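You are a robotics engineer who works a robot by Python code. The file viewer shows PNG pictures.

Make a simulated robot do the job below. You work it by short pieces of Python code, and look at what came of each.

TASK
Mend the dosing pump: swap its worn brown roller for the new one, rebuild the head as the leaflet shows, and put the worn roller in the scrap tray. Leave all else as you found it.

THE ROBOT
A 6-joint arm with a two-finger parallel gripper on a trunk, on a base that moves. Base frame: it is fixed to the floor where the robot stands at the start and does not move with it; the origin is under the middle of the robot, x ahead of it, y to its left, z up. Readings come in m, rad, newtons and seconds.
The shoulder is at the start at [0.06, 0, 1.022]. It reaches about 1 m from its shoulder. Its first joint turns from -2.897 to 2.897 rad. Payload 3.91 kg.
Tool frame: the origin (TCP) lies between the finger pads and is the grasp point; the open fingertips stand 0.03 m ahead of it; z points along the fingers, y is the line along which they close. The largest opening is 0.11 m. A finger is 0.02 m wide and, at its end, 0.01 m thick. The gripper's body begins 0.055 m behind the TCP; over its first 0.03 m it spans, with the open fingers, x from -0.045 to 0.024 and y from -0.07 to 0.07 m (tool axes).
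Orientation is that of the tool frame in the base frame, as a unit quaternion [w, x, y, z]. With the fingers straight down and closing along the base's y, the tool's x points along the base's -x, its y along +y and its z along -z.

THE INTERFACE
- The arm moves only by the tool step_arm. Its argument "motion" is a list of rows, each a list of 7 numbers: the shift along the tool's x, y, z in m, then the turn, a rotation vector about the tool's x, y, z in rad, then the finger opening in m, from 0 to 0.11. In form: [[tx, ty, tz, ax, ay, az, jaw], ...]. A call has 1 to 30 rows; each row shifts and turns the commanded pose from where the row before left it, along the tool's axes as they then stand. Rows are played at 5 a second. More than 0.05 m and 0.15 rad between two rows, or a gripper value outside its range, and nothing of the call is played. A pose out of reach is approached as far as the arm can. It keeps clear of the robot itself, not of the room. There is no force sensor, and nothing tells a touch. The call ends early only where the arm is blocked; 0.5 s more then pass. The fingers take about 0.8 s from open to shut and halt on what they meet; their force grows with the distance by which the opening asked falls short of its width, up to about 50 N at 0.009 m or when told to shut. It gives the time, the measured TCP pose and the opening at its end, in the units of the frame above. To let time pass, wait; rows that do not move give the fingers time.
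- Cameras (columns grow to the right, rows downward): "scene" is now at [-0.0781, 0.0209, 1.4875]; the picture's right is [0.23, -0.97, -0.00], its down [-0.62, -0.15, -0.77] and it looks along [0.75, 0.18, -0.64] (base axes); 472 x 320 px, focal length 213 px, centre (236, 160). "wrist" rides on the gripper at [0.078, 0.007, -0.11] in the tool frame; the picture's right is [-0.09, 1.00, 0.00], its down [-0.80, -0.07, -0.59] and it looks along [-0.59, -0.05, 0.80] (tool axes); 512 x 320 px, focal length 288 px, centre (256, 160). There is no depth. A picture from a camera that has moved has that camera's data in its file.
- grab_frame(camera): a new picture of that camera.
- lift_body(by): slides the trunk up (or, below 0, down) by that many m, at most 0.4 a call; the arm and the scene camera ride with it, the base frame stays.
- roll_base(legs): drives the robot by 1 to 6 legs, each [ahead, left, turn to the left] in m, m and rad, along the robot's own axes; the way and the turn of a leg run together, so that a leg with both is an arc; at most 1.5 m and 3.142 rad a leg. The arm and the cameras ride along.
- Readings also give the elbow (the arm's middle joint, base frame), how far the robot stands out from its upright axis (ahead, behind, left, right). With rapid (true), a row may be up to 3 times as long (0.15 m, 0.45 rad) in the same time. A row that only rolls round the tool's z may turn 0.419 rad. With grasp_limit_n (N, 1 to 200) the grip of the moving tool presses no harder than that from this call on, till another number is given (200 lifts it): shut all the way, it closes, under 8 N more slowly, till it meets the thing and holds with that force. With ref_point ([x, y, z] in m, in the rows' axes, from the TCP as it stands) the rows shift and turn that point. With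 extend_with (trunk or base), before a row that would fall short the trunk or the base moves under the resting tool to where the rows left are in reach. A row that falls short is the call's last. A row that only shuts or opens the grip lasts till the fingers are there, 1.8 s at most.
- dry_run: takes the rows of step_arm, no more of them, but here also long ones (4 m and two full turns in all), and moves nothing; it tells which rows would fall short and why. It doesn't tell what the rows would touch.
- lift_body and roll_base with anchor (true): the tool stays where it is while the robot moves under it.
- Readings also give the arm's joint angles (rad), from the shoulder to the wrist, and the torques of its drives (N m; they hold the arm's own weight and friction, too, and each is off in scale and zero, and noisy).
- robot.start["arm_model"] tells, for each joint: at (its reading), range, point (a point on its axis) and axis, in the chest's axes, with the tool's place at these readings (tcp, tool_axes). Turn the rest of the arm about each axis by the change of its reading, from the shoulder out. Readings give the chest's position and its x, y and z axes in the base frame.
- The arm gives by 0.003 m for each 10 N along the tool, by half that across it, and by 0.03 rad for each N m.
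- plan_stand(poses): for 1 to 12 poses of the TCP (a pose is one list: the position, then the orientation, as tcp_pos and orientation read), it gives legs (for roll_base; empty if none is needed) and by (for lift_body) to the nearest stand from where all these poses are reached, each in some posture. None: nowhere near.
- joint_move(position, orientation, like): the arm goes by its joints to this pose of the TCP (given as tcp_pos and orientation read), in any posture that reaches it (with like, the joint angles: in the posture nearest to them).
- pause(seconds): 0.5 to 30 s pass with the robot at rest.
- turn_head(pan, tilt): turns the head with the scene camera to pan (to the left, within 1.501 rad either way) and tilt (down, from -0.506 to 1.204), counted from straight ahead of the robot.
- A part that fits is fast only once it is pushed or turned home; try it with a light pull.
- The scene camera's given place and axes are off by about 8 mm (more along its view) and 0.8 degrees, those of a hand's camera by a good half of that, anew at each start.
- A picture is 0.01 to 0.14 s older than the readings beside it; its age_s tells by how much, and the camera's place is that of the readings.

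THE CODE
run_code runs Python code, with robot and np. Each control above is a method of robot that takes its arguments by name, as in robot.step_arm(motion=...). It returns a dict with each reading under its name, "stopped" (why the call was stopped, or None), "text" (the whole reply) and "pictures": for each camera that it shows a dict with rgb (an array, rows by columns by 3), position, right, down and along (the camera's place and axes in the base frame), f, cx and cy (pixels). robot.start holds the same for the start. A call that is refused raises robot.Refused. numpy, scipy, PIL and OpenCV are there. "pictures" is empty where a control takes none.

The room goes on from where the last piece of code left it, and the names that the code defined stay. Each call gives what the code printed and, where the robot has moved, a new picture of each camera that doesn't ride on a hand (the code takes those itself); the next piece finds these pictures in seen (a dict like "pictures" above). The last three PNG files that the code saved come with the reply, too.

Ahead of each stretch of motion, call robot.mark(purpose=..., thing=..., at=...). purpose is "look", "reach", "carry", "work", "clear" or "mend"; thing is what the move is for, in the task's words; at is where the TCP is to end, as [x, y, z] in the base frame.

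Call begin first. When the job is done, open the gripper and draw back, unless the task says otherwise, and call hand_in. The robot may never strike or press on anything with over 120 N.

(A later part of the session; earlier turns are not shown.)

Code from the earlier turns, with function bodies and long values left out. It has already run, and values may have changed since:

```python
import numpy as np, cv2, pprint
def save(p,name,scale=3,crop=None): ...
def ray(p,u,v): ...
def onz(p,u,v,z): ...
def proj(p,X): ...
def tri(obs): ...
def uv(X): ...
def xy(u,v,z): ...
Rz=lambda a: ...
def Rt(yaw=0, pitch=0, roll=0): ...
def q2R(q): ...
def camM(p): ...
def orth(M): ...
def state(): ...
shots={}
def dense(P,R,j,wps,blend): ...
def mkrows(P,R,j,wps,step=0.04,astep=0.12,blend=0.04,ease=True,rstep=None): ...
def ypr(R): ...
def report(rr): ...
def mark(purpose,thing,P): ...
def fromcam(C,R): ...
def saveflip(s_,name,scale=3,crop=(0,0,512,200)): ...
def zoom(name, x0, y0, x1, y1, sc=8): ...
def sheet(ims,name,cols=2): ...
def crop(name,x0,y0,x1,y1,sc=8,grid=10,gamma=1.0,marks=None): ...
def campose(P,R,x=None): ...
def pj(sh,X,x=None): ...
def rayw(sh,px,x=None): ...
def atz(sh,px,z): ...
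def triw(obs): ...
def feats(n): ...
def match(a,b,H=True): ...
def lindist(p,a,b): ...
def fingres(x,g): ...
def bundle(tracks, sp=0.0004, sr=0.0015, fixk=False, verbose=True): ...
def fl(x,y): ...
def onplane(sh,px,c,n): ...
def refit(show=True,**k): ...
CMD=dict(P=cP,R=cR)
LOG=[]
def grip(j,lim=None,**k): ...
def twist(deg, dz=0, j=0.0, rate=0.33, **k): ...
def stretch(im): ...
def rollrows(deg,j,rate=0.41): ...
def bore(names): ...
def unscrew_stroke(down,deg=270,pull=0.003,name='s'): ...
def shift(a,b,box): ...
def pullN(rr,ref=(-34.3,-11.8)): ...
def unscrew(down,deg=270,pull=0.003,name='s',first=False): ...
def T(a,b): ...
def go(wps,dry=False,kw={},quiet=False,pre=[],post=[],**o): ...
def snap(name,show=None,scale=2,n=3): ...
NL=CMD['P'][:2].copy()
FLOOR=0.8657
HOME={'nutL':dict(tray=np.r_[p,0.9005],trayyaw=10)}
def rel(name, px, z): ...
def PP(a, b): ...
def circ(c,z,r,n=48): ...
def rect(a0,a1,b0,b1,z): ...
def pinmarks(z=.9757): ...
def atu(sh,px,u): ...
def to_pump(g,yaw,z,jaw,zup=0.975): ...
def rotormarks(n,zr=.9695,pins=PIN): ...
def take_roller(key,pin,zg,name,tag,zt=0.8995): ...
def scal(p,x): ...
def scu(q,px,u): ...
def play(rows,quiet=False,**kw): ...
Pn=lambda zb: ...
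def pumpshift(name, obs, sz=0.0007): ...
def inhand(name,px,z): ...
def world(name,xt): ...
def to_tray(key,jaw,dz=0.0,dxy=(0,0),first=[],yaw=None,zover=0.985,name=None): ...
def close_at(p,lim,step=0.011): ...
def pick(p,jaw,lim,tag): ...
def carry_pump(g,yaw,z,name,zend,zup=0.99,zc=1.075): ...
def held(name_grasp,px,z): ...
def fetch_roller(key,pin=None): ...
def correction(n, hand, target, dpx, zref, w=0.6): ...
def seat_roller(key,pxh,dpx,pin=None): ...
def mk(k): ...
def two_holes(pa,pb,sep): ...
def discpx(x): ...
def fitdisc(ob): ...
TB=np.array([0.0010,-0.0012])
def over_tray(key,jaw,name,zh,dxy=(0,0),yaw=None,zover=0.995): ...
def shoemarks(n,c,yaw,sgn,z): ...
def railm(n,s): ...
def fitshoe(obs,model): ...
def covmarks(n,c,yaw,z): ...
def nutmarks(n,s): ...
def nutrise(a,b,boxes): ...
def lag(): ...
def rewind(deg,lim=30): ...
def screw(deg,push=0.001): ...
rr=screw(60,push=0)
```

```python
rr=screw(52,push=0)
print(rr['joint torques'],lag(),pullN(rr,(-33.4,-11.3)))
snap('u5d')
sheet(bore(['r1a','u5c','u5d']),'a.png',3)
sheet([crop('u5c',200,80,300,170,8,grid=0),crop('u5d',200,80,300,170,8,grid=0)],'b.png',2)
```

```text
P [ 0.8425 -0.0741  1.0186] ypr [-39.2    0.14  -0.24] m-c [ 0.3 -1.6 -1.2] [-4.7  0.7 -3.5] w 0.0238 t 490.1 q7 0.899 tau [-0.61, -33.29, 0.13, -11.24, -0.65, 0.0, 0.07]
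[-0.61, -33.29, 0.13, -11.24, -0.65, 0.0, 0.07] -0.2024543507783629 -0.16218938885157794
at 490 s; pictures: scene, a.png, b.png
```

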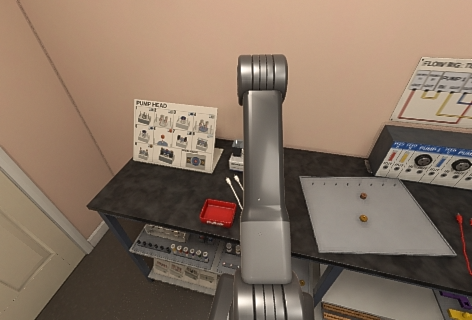

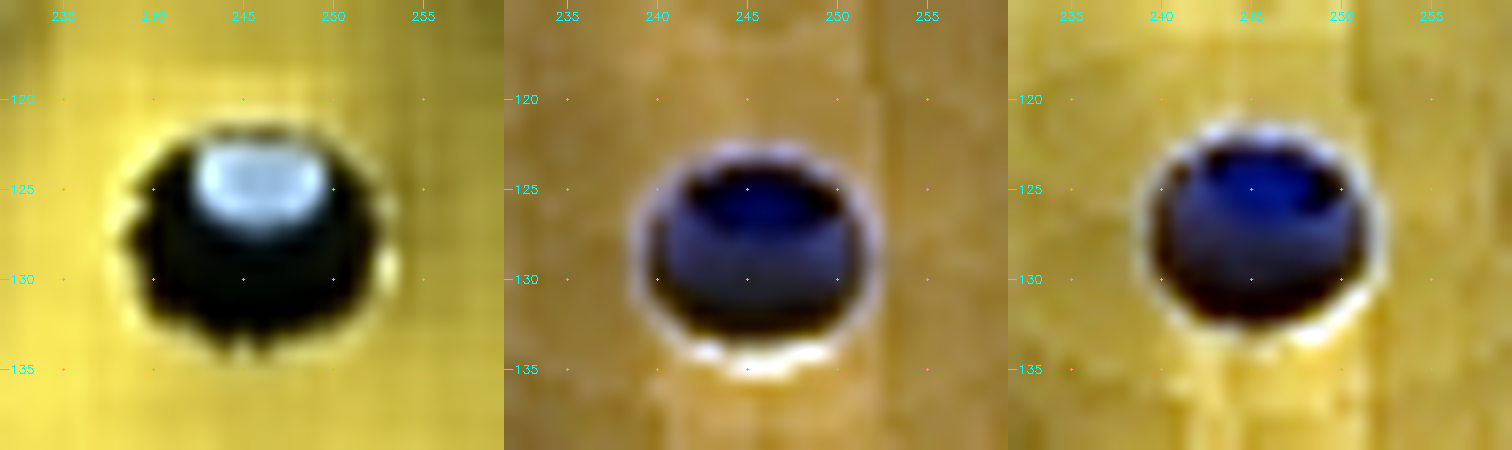

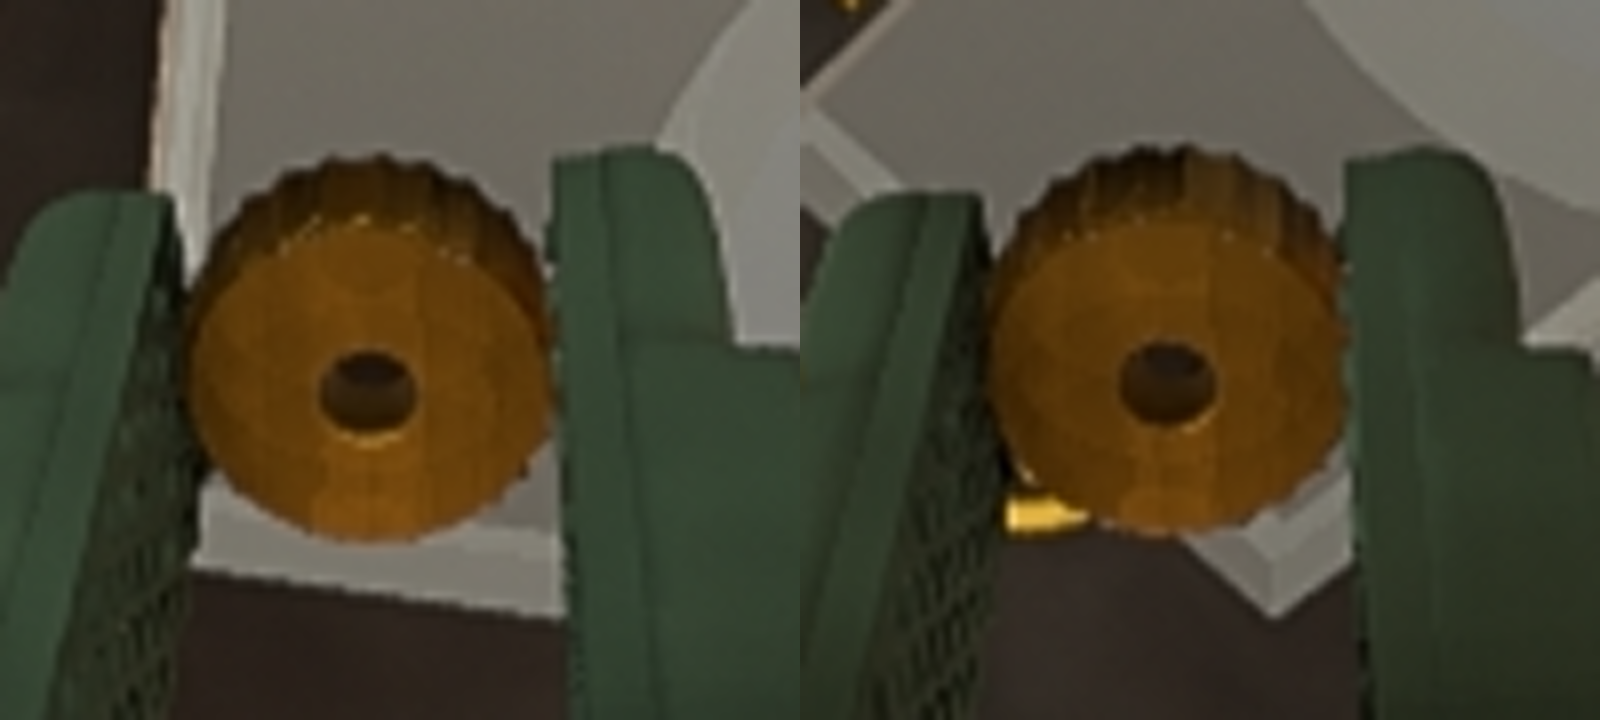

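```python
rr=screw(12,push=0)
print(rr['joint torques'],lag(),pullN(rr,(-33.4,-11.3)))
snap('u5e')
sheet([crop('u5d',200,80,300,170,8,grid=0),crop('u5e',200,80,300,170,8,grid=0)],'b.png',2)
```

```text
P [ 0.8421 -0.0737  1.0186] ypr [-50.66   0.41  -0.2 ] m-c [-0.1 -1.2 -1.2] [-7.7 -1.8  5.9] w 0.0231 t 491.0 q7 1.103 tau [-0.03, -33.05, 0.48, -11.97, -0.46, -0.05, 0.32]
[-0.03, -33.05, 0.48, -11.97, -0.46, -0.05, 0.32] 0.33522871198154536 0.06212222968435029
at 491 s; pictures: scene, b.png
```

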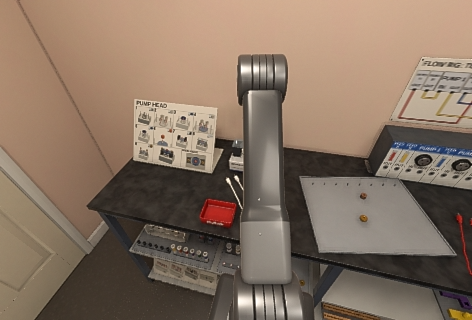

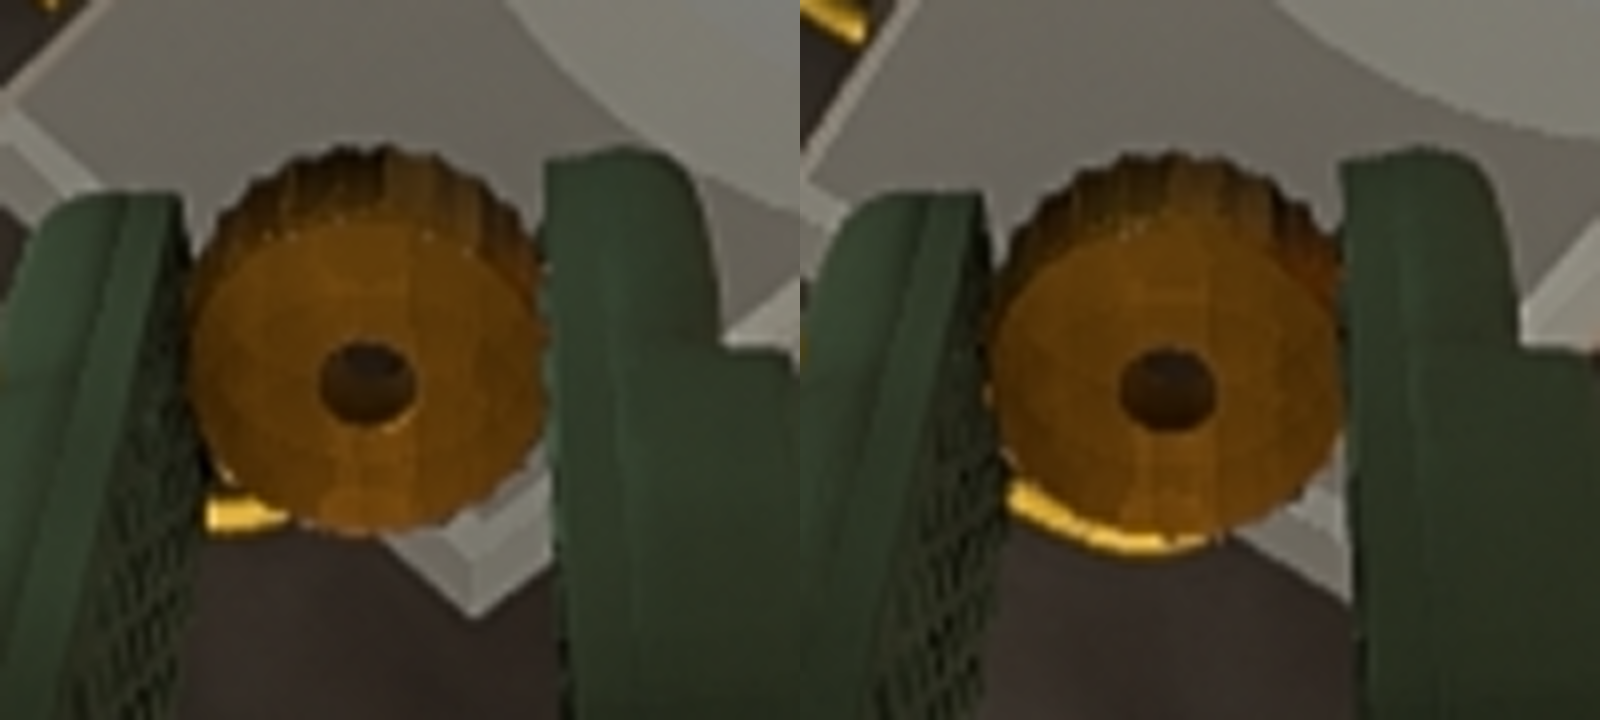

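```python
rr=screw(10,push=0)
print(rr['joint torques'],lag(),pullN(rr,(-33.4,-11.3)))
snap('u5f')
sheet([crop('u5e',200,80,300,170,8,grid=0),crop('u5f',200,80,300,170,8,grid=0)],'b.png',2)
print(len(LOG),LOG[-1])
```

```text
P [ 0.8421 -0.0739  1.0186] ypr [-60.6    0.08  -0.09] m-c [-0.2 -1.4 -1.2] [-2.1  0.7  7.1] w 0.0231 t 491.8 q7 1.271 tau [-0.4, -33.03, 0.21, -12.83, -0.58, 0.0, 0.4]
[-0.4, -33.03, 0.21, -12.83, -0.58, 0.0, 0.4] 0.4044807183733769 0.6175285426460736
200 (array([ 0.8421, -0.0739,  1.0186]), array([[-0.491 ,  0.8712, -0.0007],
       [ 0.8712,  0.491 , -0.0021],
       [-0.0015, -0.0016, -1.    ]]), {'P': array([ 0.8422, -0.0724,  1.0198]), 'R': array([[-0.4848,  0.8746,  0.    ],
       [ 0.8746,  0.4848,  0.    ],
       [ 0.    , -0.    , -1.    ]])}, [-0.22, 0.96, 0.0, 0.97, 0.0, 1.211, 1.271], [-0.4, -33.03, 0.21, -12.83, -0.58, 0.0, 0.4], 0.0231)
at 492 s; pictures: scene, b.png
```

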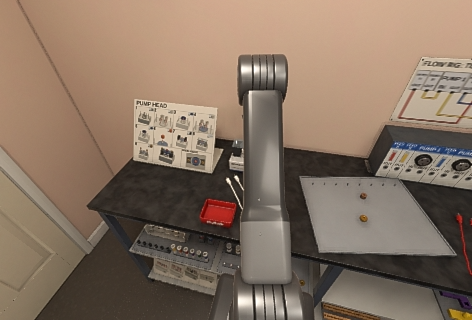

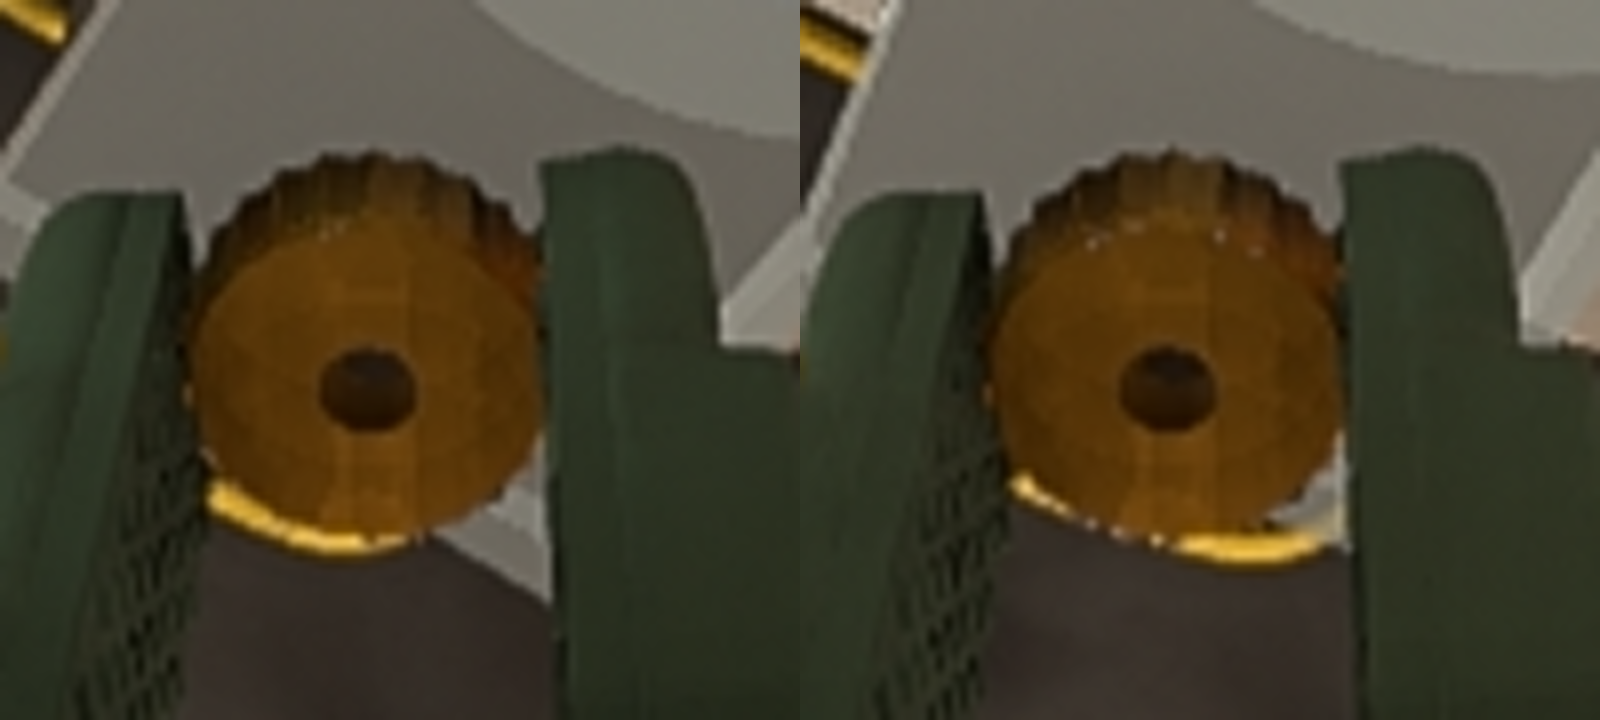

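```python
rr=screw(20,push=0)
print(rr['joint torques'],lag(),pullN(rr,(-33.4,-11.3)))
snap('u5g')
sheet([crop('u5f',200,80,300,170,8,grid=0),crop('u5g',200,80,300,170,8,grid=0)],'b.png',2)
```

```text
P [ 0.8421 -0.0739  1.0186] ypr [-80.38   0.08  -0.17] m-c [-0.2 -1.4 -1.2] [-1.9  2.7 10.8] w 0.0231 t 492.6 q7 1.616 tau [-0.03, -33.36, 0.82, -12.29, -0.49, -0.07, 0.47]
[-0.03, -33.36, 0.82, -12.29, -0.49, -0.07, 0.47] 0.6213781330533598 0.6205507051712559
at 493 s; pictures: scene, b.png
```

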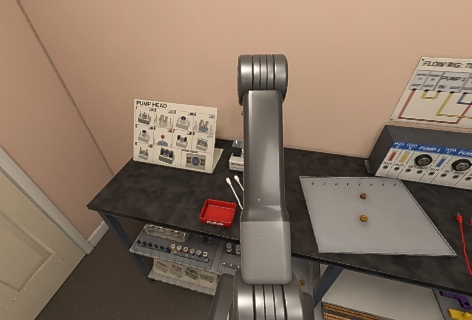

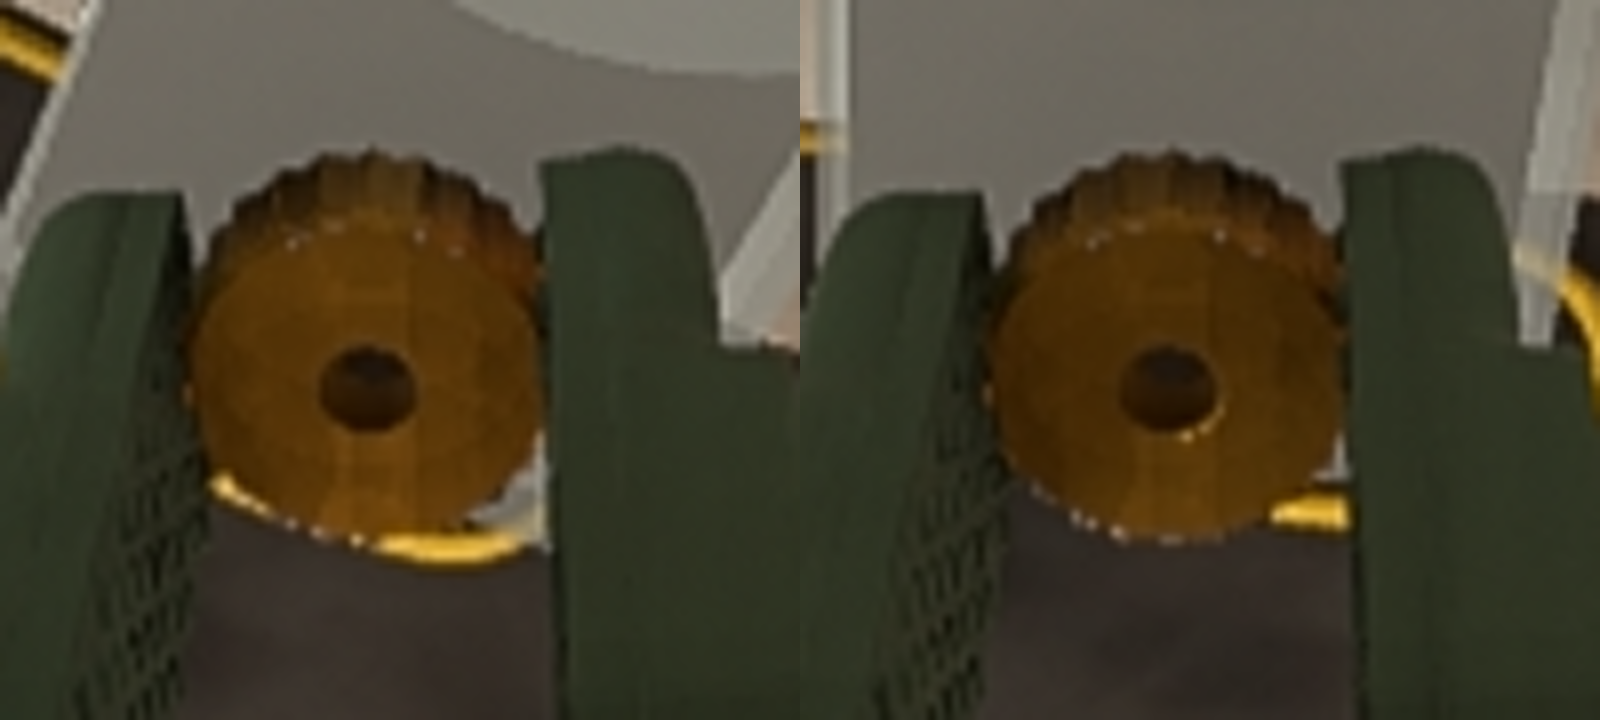

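```python
rr=screw(22,push=0)
print(rr['joint torques'],lag(),pullN(rr,(-33.4,-11.3)))
snap('u5h')
sheet([crop('u5g',200,80,300,170,8,grid=0),crop('u5h',200,80,300,170,8,grid=0)],'b.png',2)
```

```text
P [ 0.8421 -0.0738  1.0186] ypr [-102.5     0.19   -0.25] m-c [-0.1 -1.3 -1.2] [-2.2  5.   8.8] w 0.0234 t 493.3 q7 2.002 tau [0.49, -32.59, 0.47, -12.28, -0.66, -0.16, 0.61]
[0.49, -32.59, 0.47, -12.28, -0.66, -0.16, 0.61] 0.5020498937949295 -0.23942243116184916
at 493 s; pictures: scene, b.png
```

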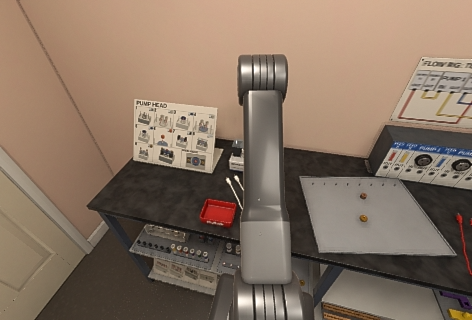

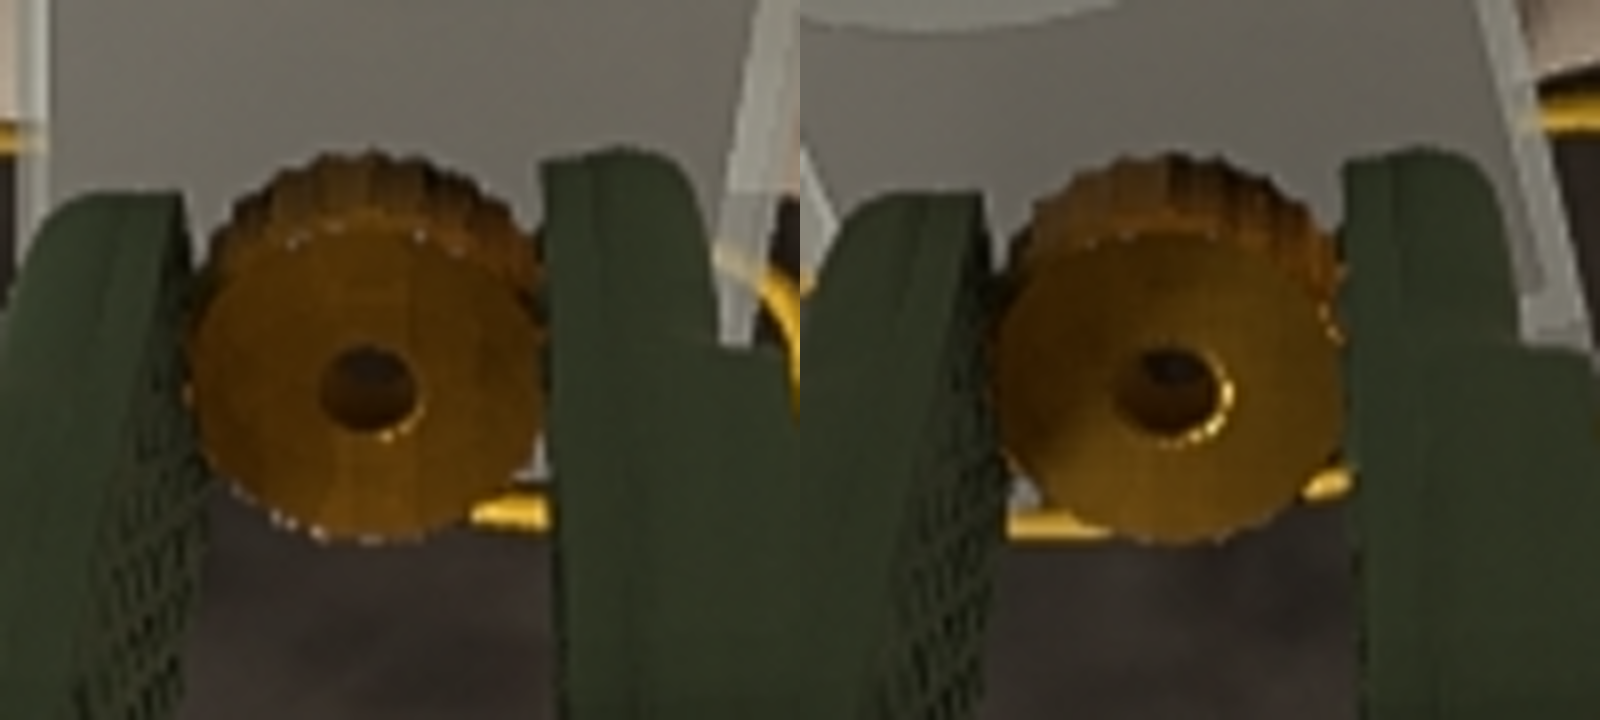

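```python
sheet([crop(k,60,0,420,200,2.5 if 0 else 2,grid=0,marks=nutmarks(k,-1)+nutmarks(k,1)[-3:]) for k in ['u5c','u5e','u5g','u5h']],'a.png',2)
for i,l in enumerate(LOG[:40]):
    print(i,np.round(l[0],4),np.round(ypr(l[1])[0],1),np.round(ypr(l[2]['R'])[0],1),l[4][6],l[5])
```

```text
0 [0.8477 0.0509 1.0195] -54.9 -54.9 0.22 0.0357
1 [0.8462 0.0519 1.0181] -55.0 -54.9 0.26 0.0245
2 [0.8462 0.0519 1.0182] -55.0 -54.9 0.25 0.0245
3 [0.8466 0.0503 1.0189] -9.8 -9.9 0.11 0.0244
4 [0.8448 0.0521 1.0205] 150.4 150.1 0.29 0.0229
5 [0.8448 0.0521 1.0205] 150.4 150.1 0.17 0.0229
6 [0.8455 0.0513 1.0201] 150.0 150.1 0.24 0.0363
7 [0.8445 0.0529 1.0214] -85.1 -84.9 0.15 0.0363
8 [0.8447 0.0528 1.0211] -84.8 -84.9 0.21 0.0243
9 [0.8448 0.0527 1.0211] -84.8 -84.9 0.2 0.0243
10 [0.8464 0.0521 1.022 ] -174.8 -174.9 0.21 0.0235
11 [0.8464 0.0521 1.022 ] -174.9 -174.9 0.31 0.0235
12 [0.8464 0.0519 1.0212] -85.1 -84.9 0.23 0.0235
13 [0.8452 0.0515 1.0228] -174.8 -174.9 0.29 0.0235
14 [0.8456 0.0515 1.0229] -84.8 -84.9 0.08 0.0235
15 [0.8462 0.0521 1.023 ] -174.9 -174.9 0.23 0.0235
16 [0.8461 0.0517 1.0229] -84.7 -84.9 0.18 0.0236
17 [0.8461 0.052  1.0264] -174.8 -174.9 0.24 0.0235
18 [ 0.6218 -0.4793  0.9492] 10.0 10.0 0.23 0.0235
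19 [ 0.62   -0.4788  0.9013] 9.9 10.0 0.17 0.0235
20 [ 0.6204 -0.4802  0.9005] 9.9 10.0 0.24 0.0235
21 [ 0.6203 -0.4805  0.9004] 9.9 10.0 0.22 0.0405
22 [ 0.8447 -0.0766  1.0498] -152.0 -152.0 0.16 0.0405
23 [ 0.8418 -0.0723  1.0195] -152.0 -152.0 0.26 0.0341
24 [ 0.8418 -0.0735  1.021 ] -152.0 -152.0 0.18 0.0235
25 [ 0.843  -0.0733  1.0223] 178.3 178.0 0.2 0.0235
26 [ 0.843  -0.0735  1.0215] -152.1 -152.0 0.06 0.0248
27 [ 0.8424 -0.0741  1.0229] 177.9 178.0 0.18 0.0233
28 [ 0.8427 -0.0748  1.0219] -152.0 -152.0 0.2 0.0246
29 [ 0.8425 -0.0749  1.0236] 178.1 178.0 0.25 0.0231
30 [ 0.8434 -0.074   1.0222] -152.0 -152.0 0.26 0.0249
31 [ 0.8439 -0.0733  1.026 ] 178.0 178.0 0.2 0.0233
32 [ 0.8421 -0.0742  1.0301] 177.8 178.0 0.19 0.0233
33 [ 0.6318 -0.5395  0.9093] 40.1 40.0 0.22 0.0233
34 [ 0.6305 -0.54    0.9001] 39.9 40.0 0.16 0.0233
35 [ 0.6319 -0.5385  0.901 ] 40.0 40.0 0.12 0.0402
36 [ 0.8455 -0.0112  1.0443] 88.8 88.7 0.16 0.0724
37 [ 0.8456 -0.0129  1.0085] 88.7 88.7 0.2 0.053
38 [ 0.8446 -0.0119  1.0345] 88.8 88.7 0.22 0.053
39 [ 0.5435 -0.4108  0.9077] 100.4 100.6 0.22 0.053
at 493 s; pictures: a.png
```

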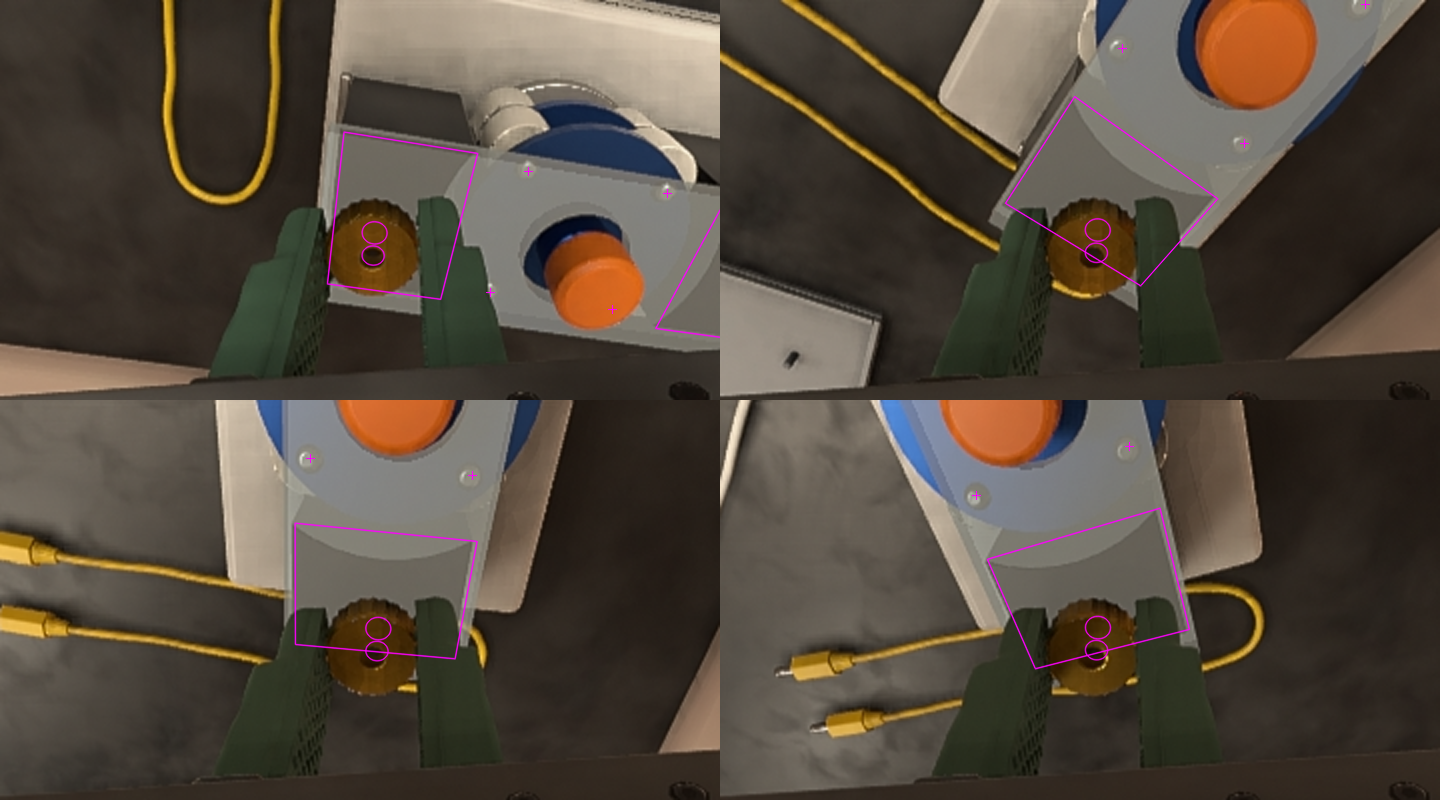

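```python
rr=screw(16,push=0)
print(rr['joint torques'],lag(),pullN(rr,(-33.4,-11.3)))
snap('u5i')
sheet([crop('u5h',200,80,300,170,8,grid=0),crop('u5i',200,80,300,170,8,grid=0)],'b.png',2)
sheet(bore(['r1a','u3b','u5i']),'a.png',3)
```

```text
P [ 0.842  -0.0737  1.0185] ypr [-118.3    -0.01   -0.03] m-c [-0.2 -1.3 -1.3] [ 0.4  0.5 12.2] w 0.0234 t 494.0 q7 2.278 tau [0.02, -32.81, 0.71, -11.61, -0.49, -0.18, 0.6]
[0.02, -32.81, 0.71, -11.61, -0.49, -0.18, 0.6] 0.7016092877825773 -0.44560107454667236
at 494 s; pictures: scene, b.png, a.png
```

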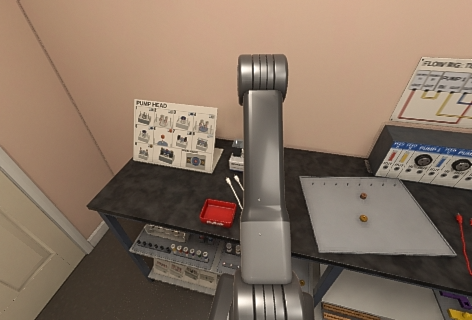

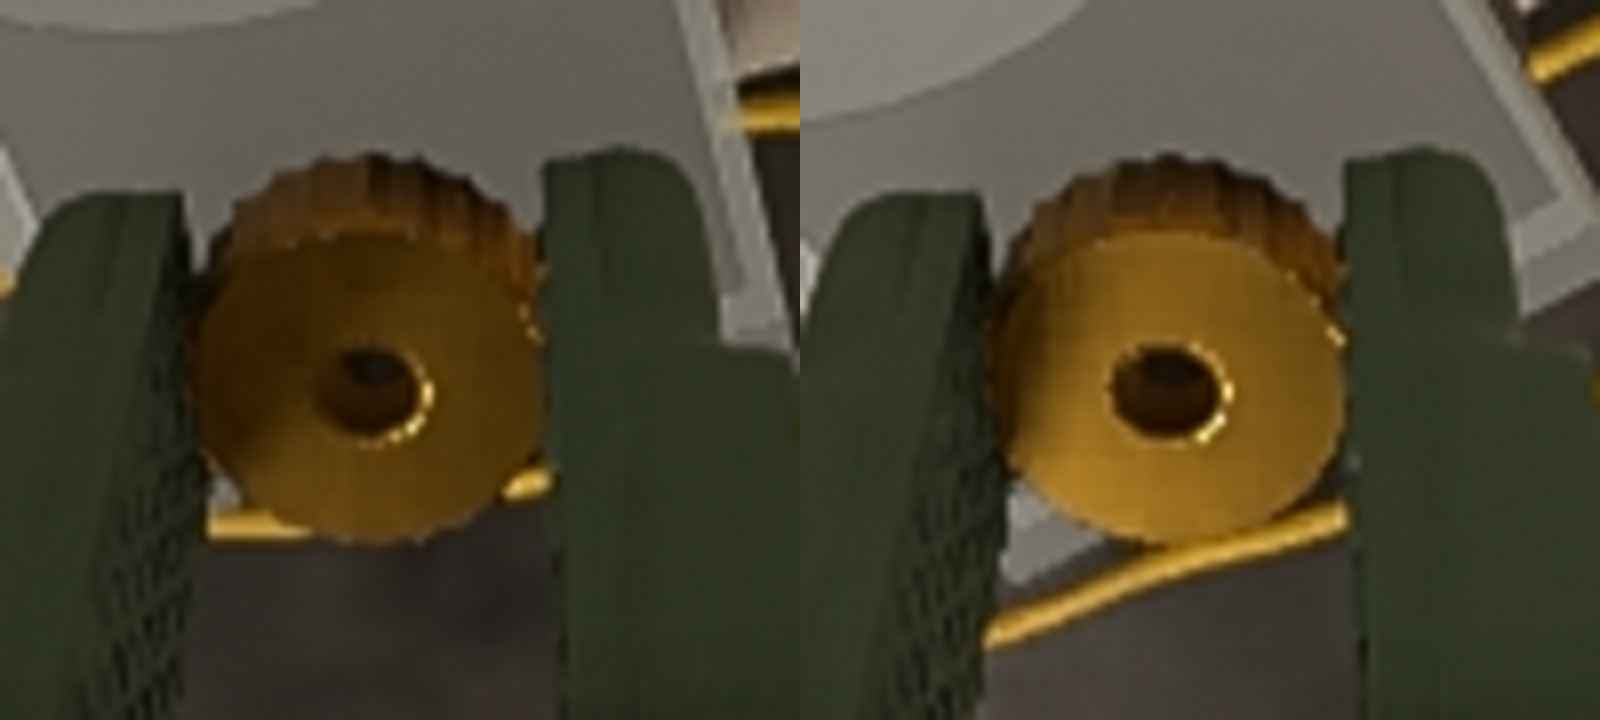

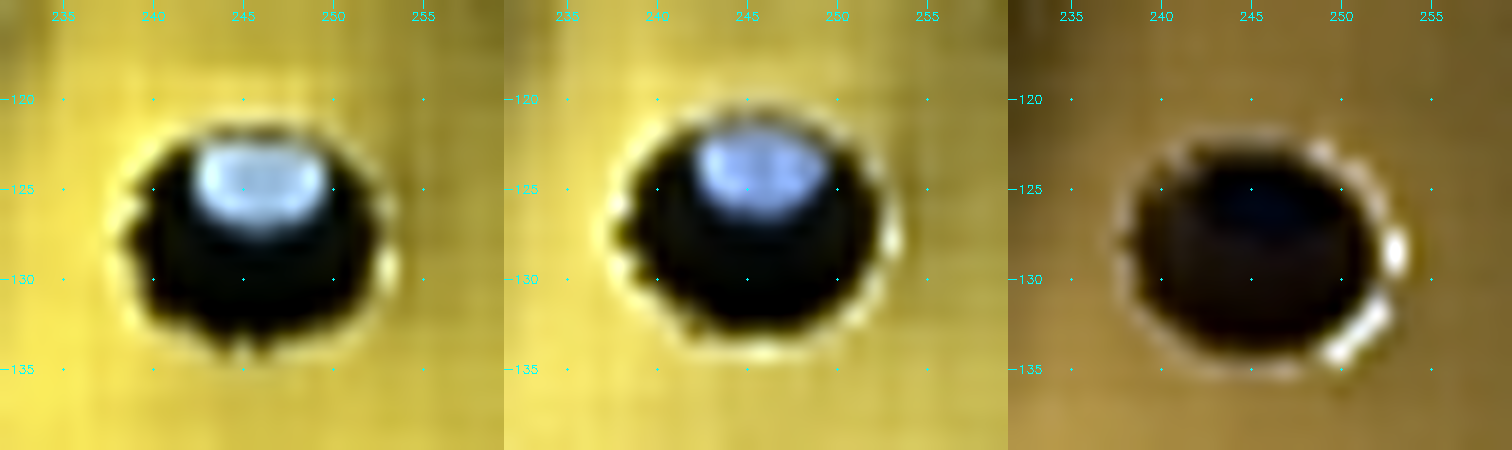

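```python
rr=screw(26,push=0)
print(rr['joint torques'],lag(),pullN(rr,(-33.4,-11.3)))
snap('u5j')
sheet([crop('u5i',200,80,300,170,8,grid=0),crop('u5j',200,80,300,170,8,grid=0)],'b.png',2)
sheet(bore(['r1a','u3b','u5j']),'a.png',3)
```

```text
P [ 0.8436 -0.0739  1.0196] ypr [-144.73    0.11   -0.16] m-c [ 1.4 -1.5 -0.2] [1.2 3.1 4.7] w 0.0248 t 495.0 q7 2.74 tau [0.24, -32.78, 0.55, -10.56, -0.7, 0.13, 0.36]
[0.24, -32.78, 0.55, -10.56, -0.7, 0.13, 0.36] 0.2693410069110619 -1.1840161182001319
at 495 s; pictures: scene, b.png, a.png
```

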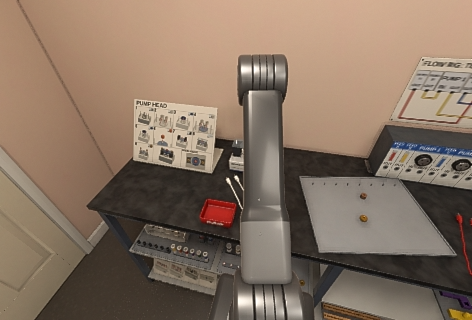

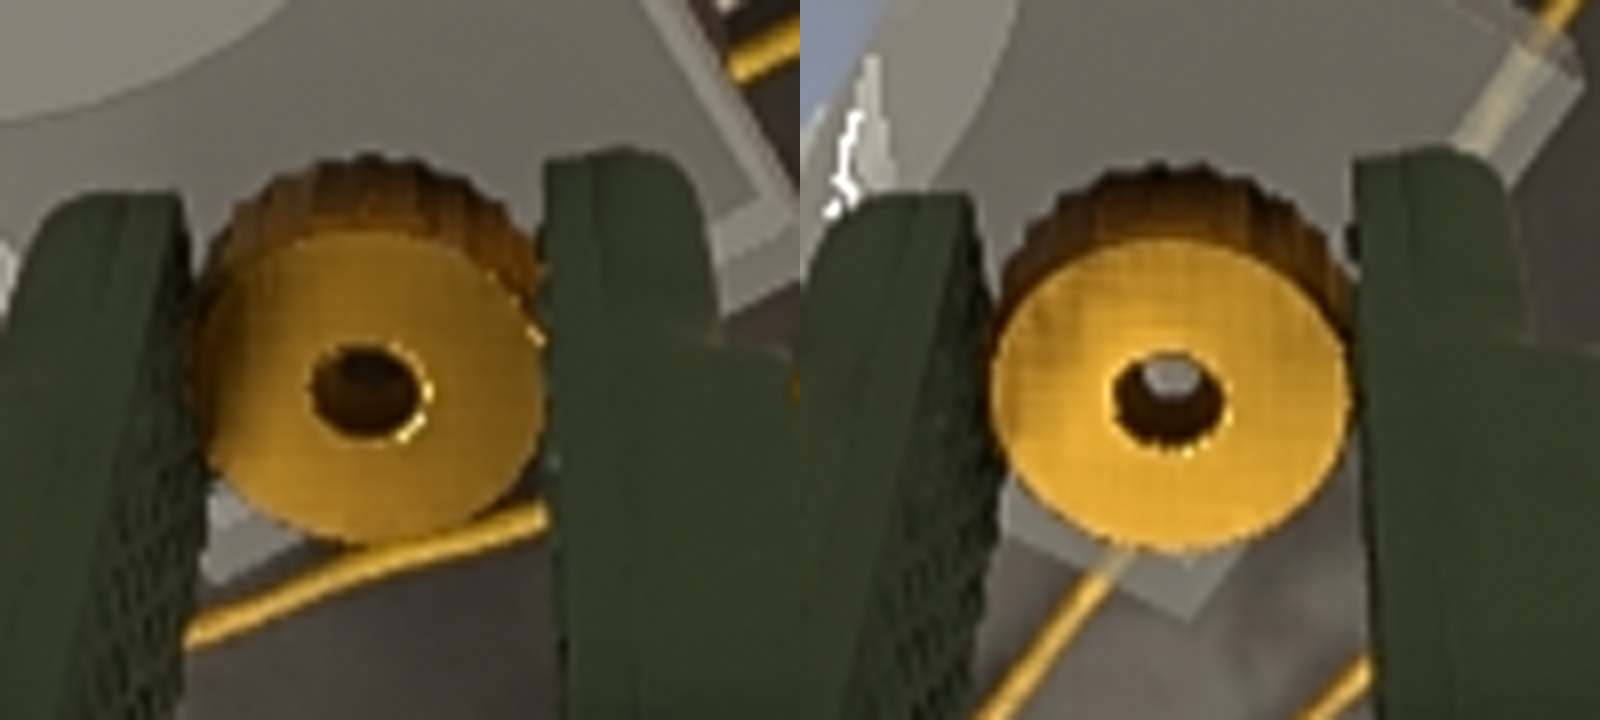

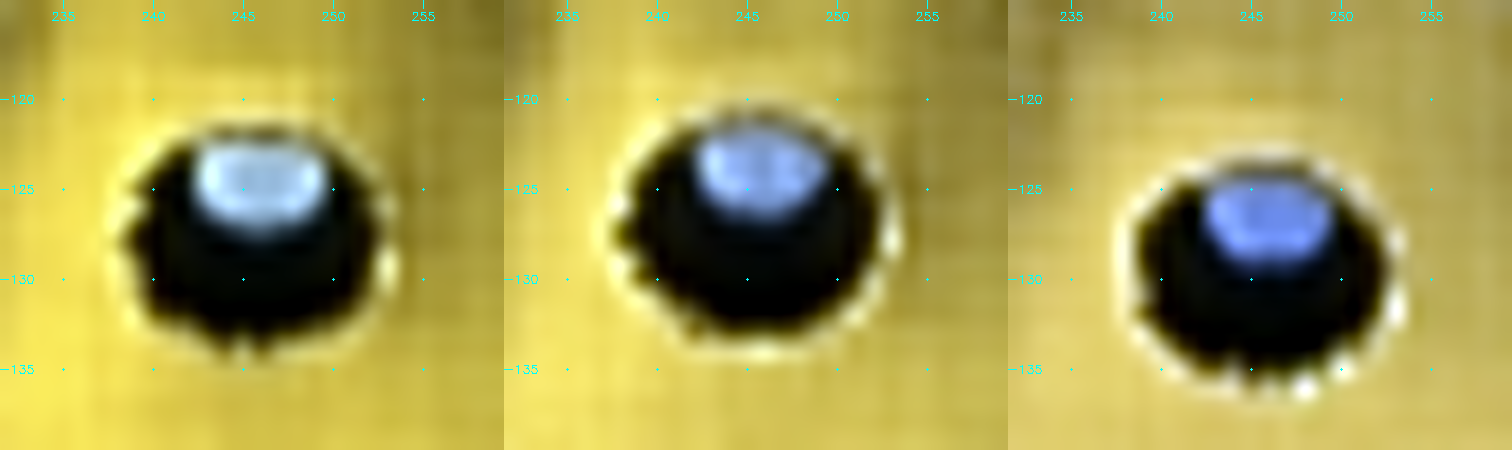

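```python
mark('clear','right brass nut',CMD['P'])
grip(0.036,quiet=True)
print(HOME['nutL'])
p=over_tray('nutL',0.038,'left brass nut',0.935,yaw=10)
snap('l6')
print(p)
n='l6'
q=p[:2]+TB
sheet([crop(n,0,0,512,320,2,grid=0,marks=[pj(n,circ(q,FLOOR+0.017,.0125)),pj(n,circ(q,FLOOR,.0125))])],'a.png',1)
sheet([crop(n,200,50,300,150,8,marks=[pj(n,circ(q,FLOOR+0.017,.0125)),pj(n,circ(q,FLOOR+0.017,.0035))])],'b.png',1)
```

```text
{'tray': array([ 0.6203, -0.4791,  0.9005]), 'trayyaw': 10}
P [ 0.6216 -0.4819  0.933 ] ypr [9.94 0.15 0.04] m-c [ 1.3 -2.8 -2. ] [ 1.1 -2.4 -1. ] w 0.0373 t 501.5 q7 -0.719 tau [-0.15, -29.55, 0.66, -7.11, -0.48, -0.04, 0.3]
[ 0.6203 -0.4791  0.9005]
at 501 s; pictures: scene, a.png, b.png
```

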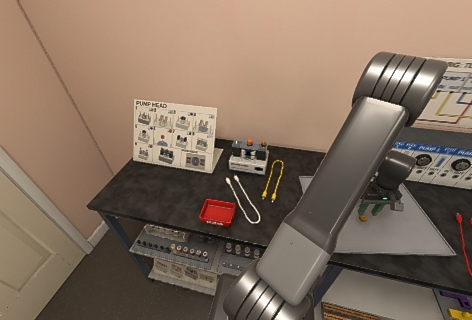

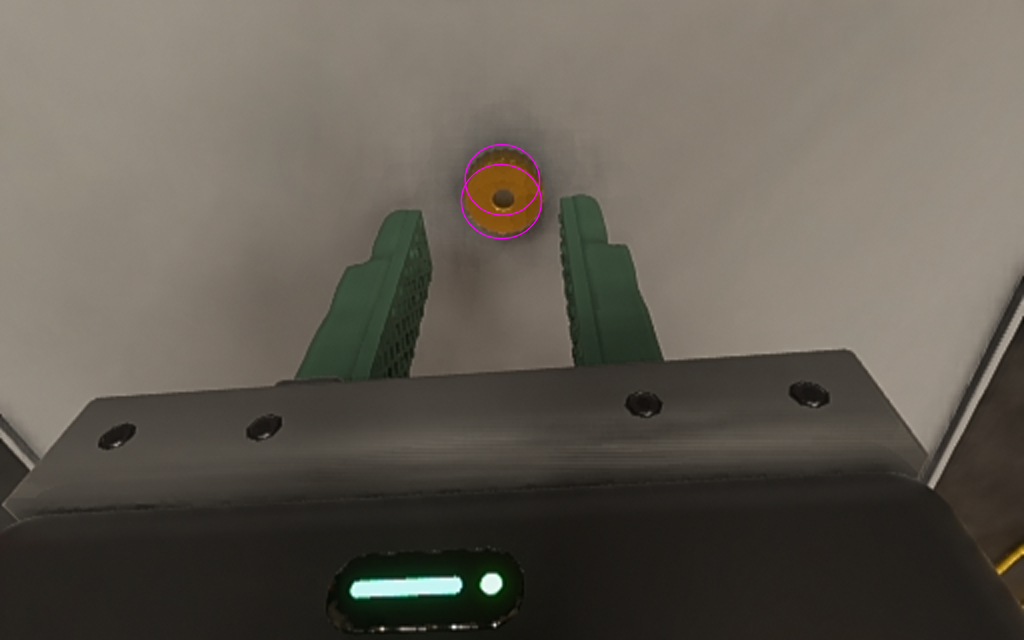

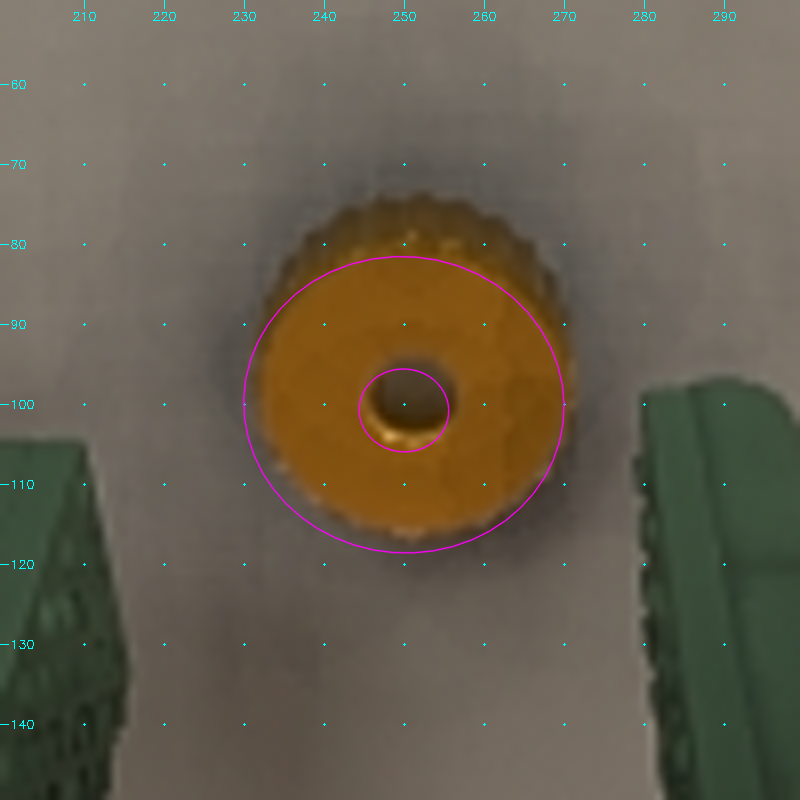

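```python
p=np.array([0.6203,-0.4791,0.9002])
rr=pick(p,0.036,30,'l7')
assert 0.022<rr['width']<0.026
print(NL)
rr=carry_pump(NL,185,1.040,'left brass nut',1.0205,zup=0.975,zc=1.08)
snap('l8')
n='l8'
sheet([crop(n,0,0,512,320,2,grid=0,marks=nutmarks(n,1))],'a.png',1)
sheet([crop(n,200,70,300,170,9,marks=nutmarks(n,1)),crop(n,200,70,300,170,9)],'b.png',2)
```

```text
P [ 0.6218 -0.4813  0.8999] ypr [10.06  0.18  0.22] m-c [ 1.5 -2.2 -0.3] [ 4.3 -2.5  1.1] w 0.0232 t 503.7 q7 -0.723 tau [0.45, -29.94, 0.4, -6.26, -0.53, 0.01, 0.23]
[0.846  0.0519]
P [0.8457 0.0531 1.0398] ypr [-175.01   -0.15    0.13] m-c [-0.2  1.2 -0.2] [-2.  -2.8 -0.1] w 0.0232 t 509.4 q7 -2.831 tau [0.16, -34.9, -0.04, -11.43, -0.85, -0.14, 0.09]
at 509 s; pictures: scene, a.png, b.png
```

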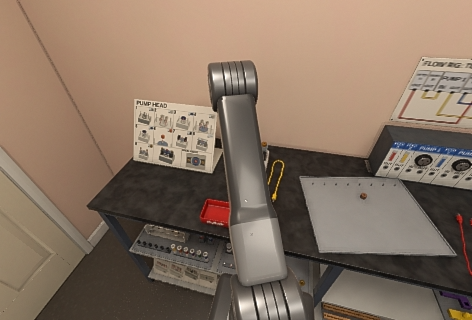

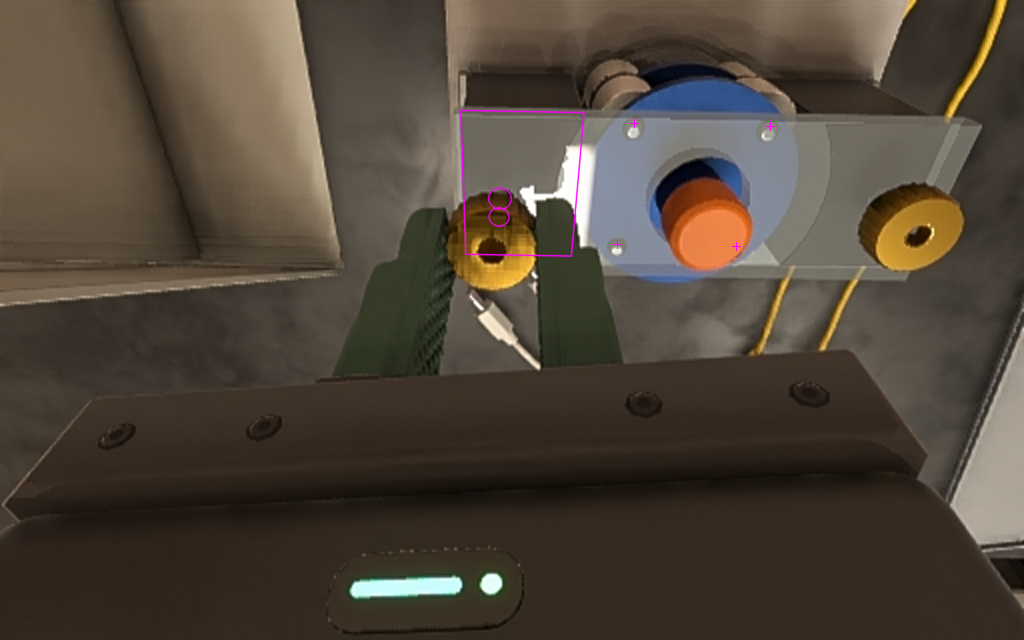

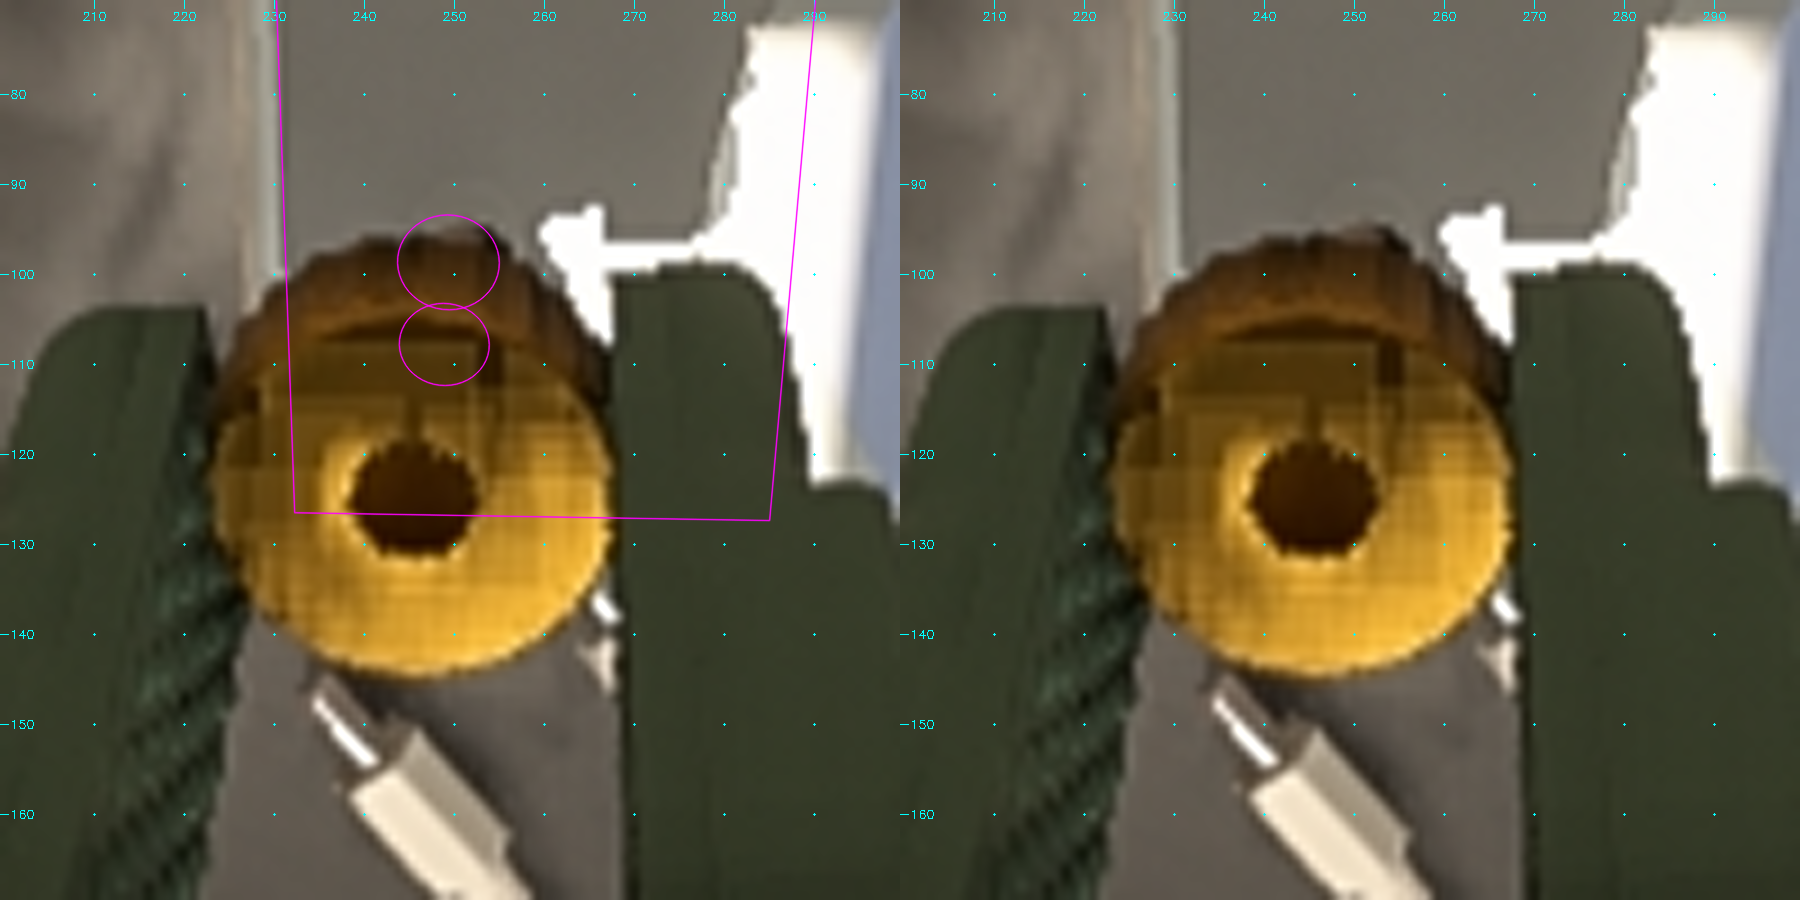

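```python
n='l8'
mk=nutmarks(n,1)+nutmarks(n,-1)[-3:]+[pj(n,circ(PP(0,-.0628),1.0025,.0036)),pj(n,circ(PP(0,-.0628),1.0025,.012)),pj(n,circ(PP(0,0),1.0055,.012))]
sheet([crop(n,220,30,400,145,9,marks=mk)],'a.png',1)
sheet([crop(n,380,40,500,145,9,marks=mk)],'b.png',1)
print(shots[n]['P'],shots[n]['Pm'],shots[n]['Pc'])
for k in ['r6','r7','r8','r9','r10']: print(k,shots[k]['P'],shots[k]['Pc'],ypr(shots[k]['R']))
```

```text
[0.8457 0.0531 1.0398] [0.8457 0.0531 1.0398] [0.846  0.0519 1.04  ]
r6 [ 0.6306 -0.5389  0.924 ] [ 0.6313 -0.5381  0.925 ] [104.6234  -0.0688   0.1506]
r7 [ 0.6321 -0.54    0.8989] [ 0.6313 -0.5381  0.9002] [104.6271  -0.0429  -0.1051]
r8 [ 0.8455 -0.0751  1.0389] [ 0.8428 -0.0735  1.04  ] [178.1023   0.2831   0.0803]
r9 [ 0.8436 -0.0741  1.0336] [ 0.842  -0.0724  1.035 ] [178.0649   0.4104   0.1312]
r10 [ 0.8434 -0.0733  1.0237] [ 0.8422 -0.0724  1.0205] [178.0371   0.2298   0.2027]
at 509 s; pictures: a.png, b.png
```

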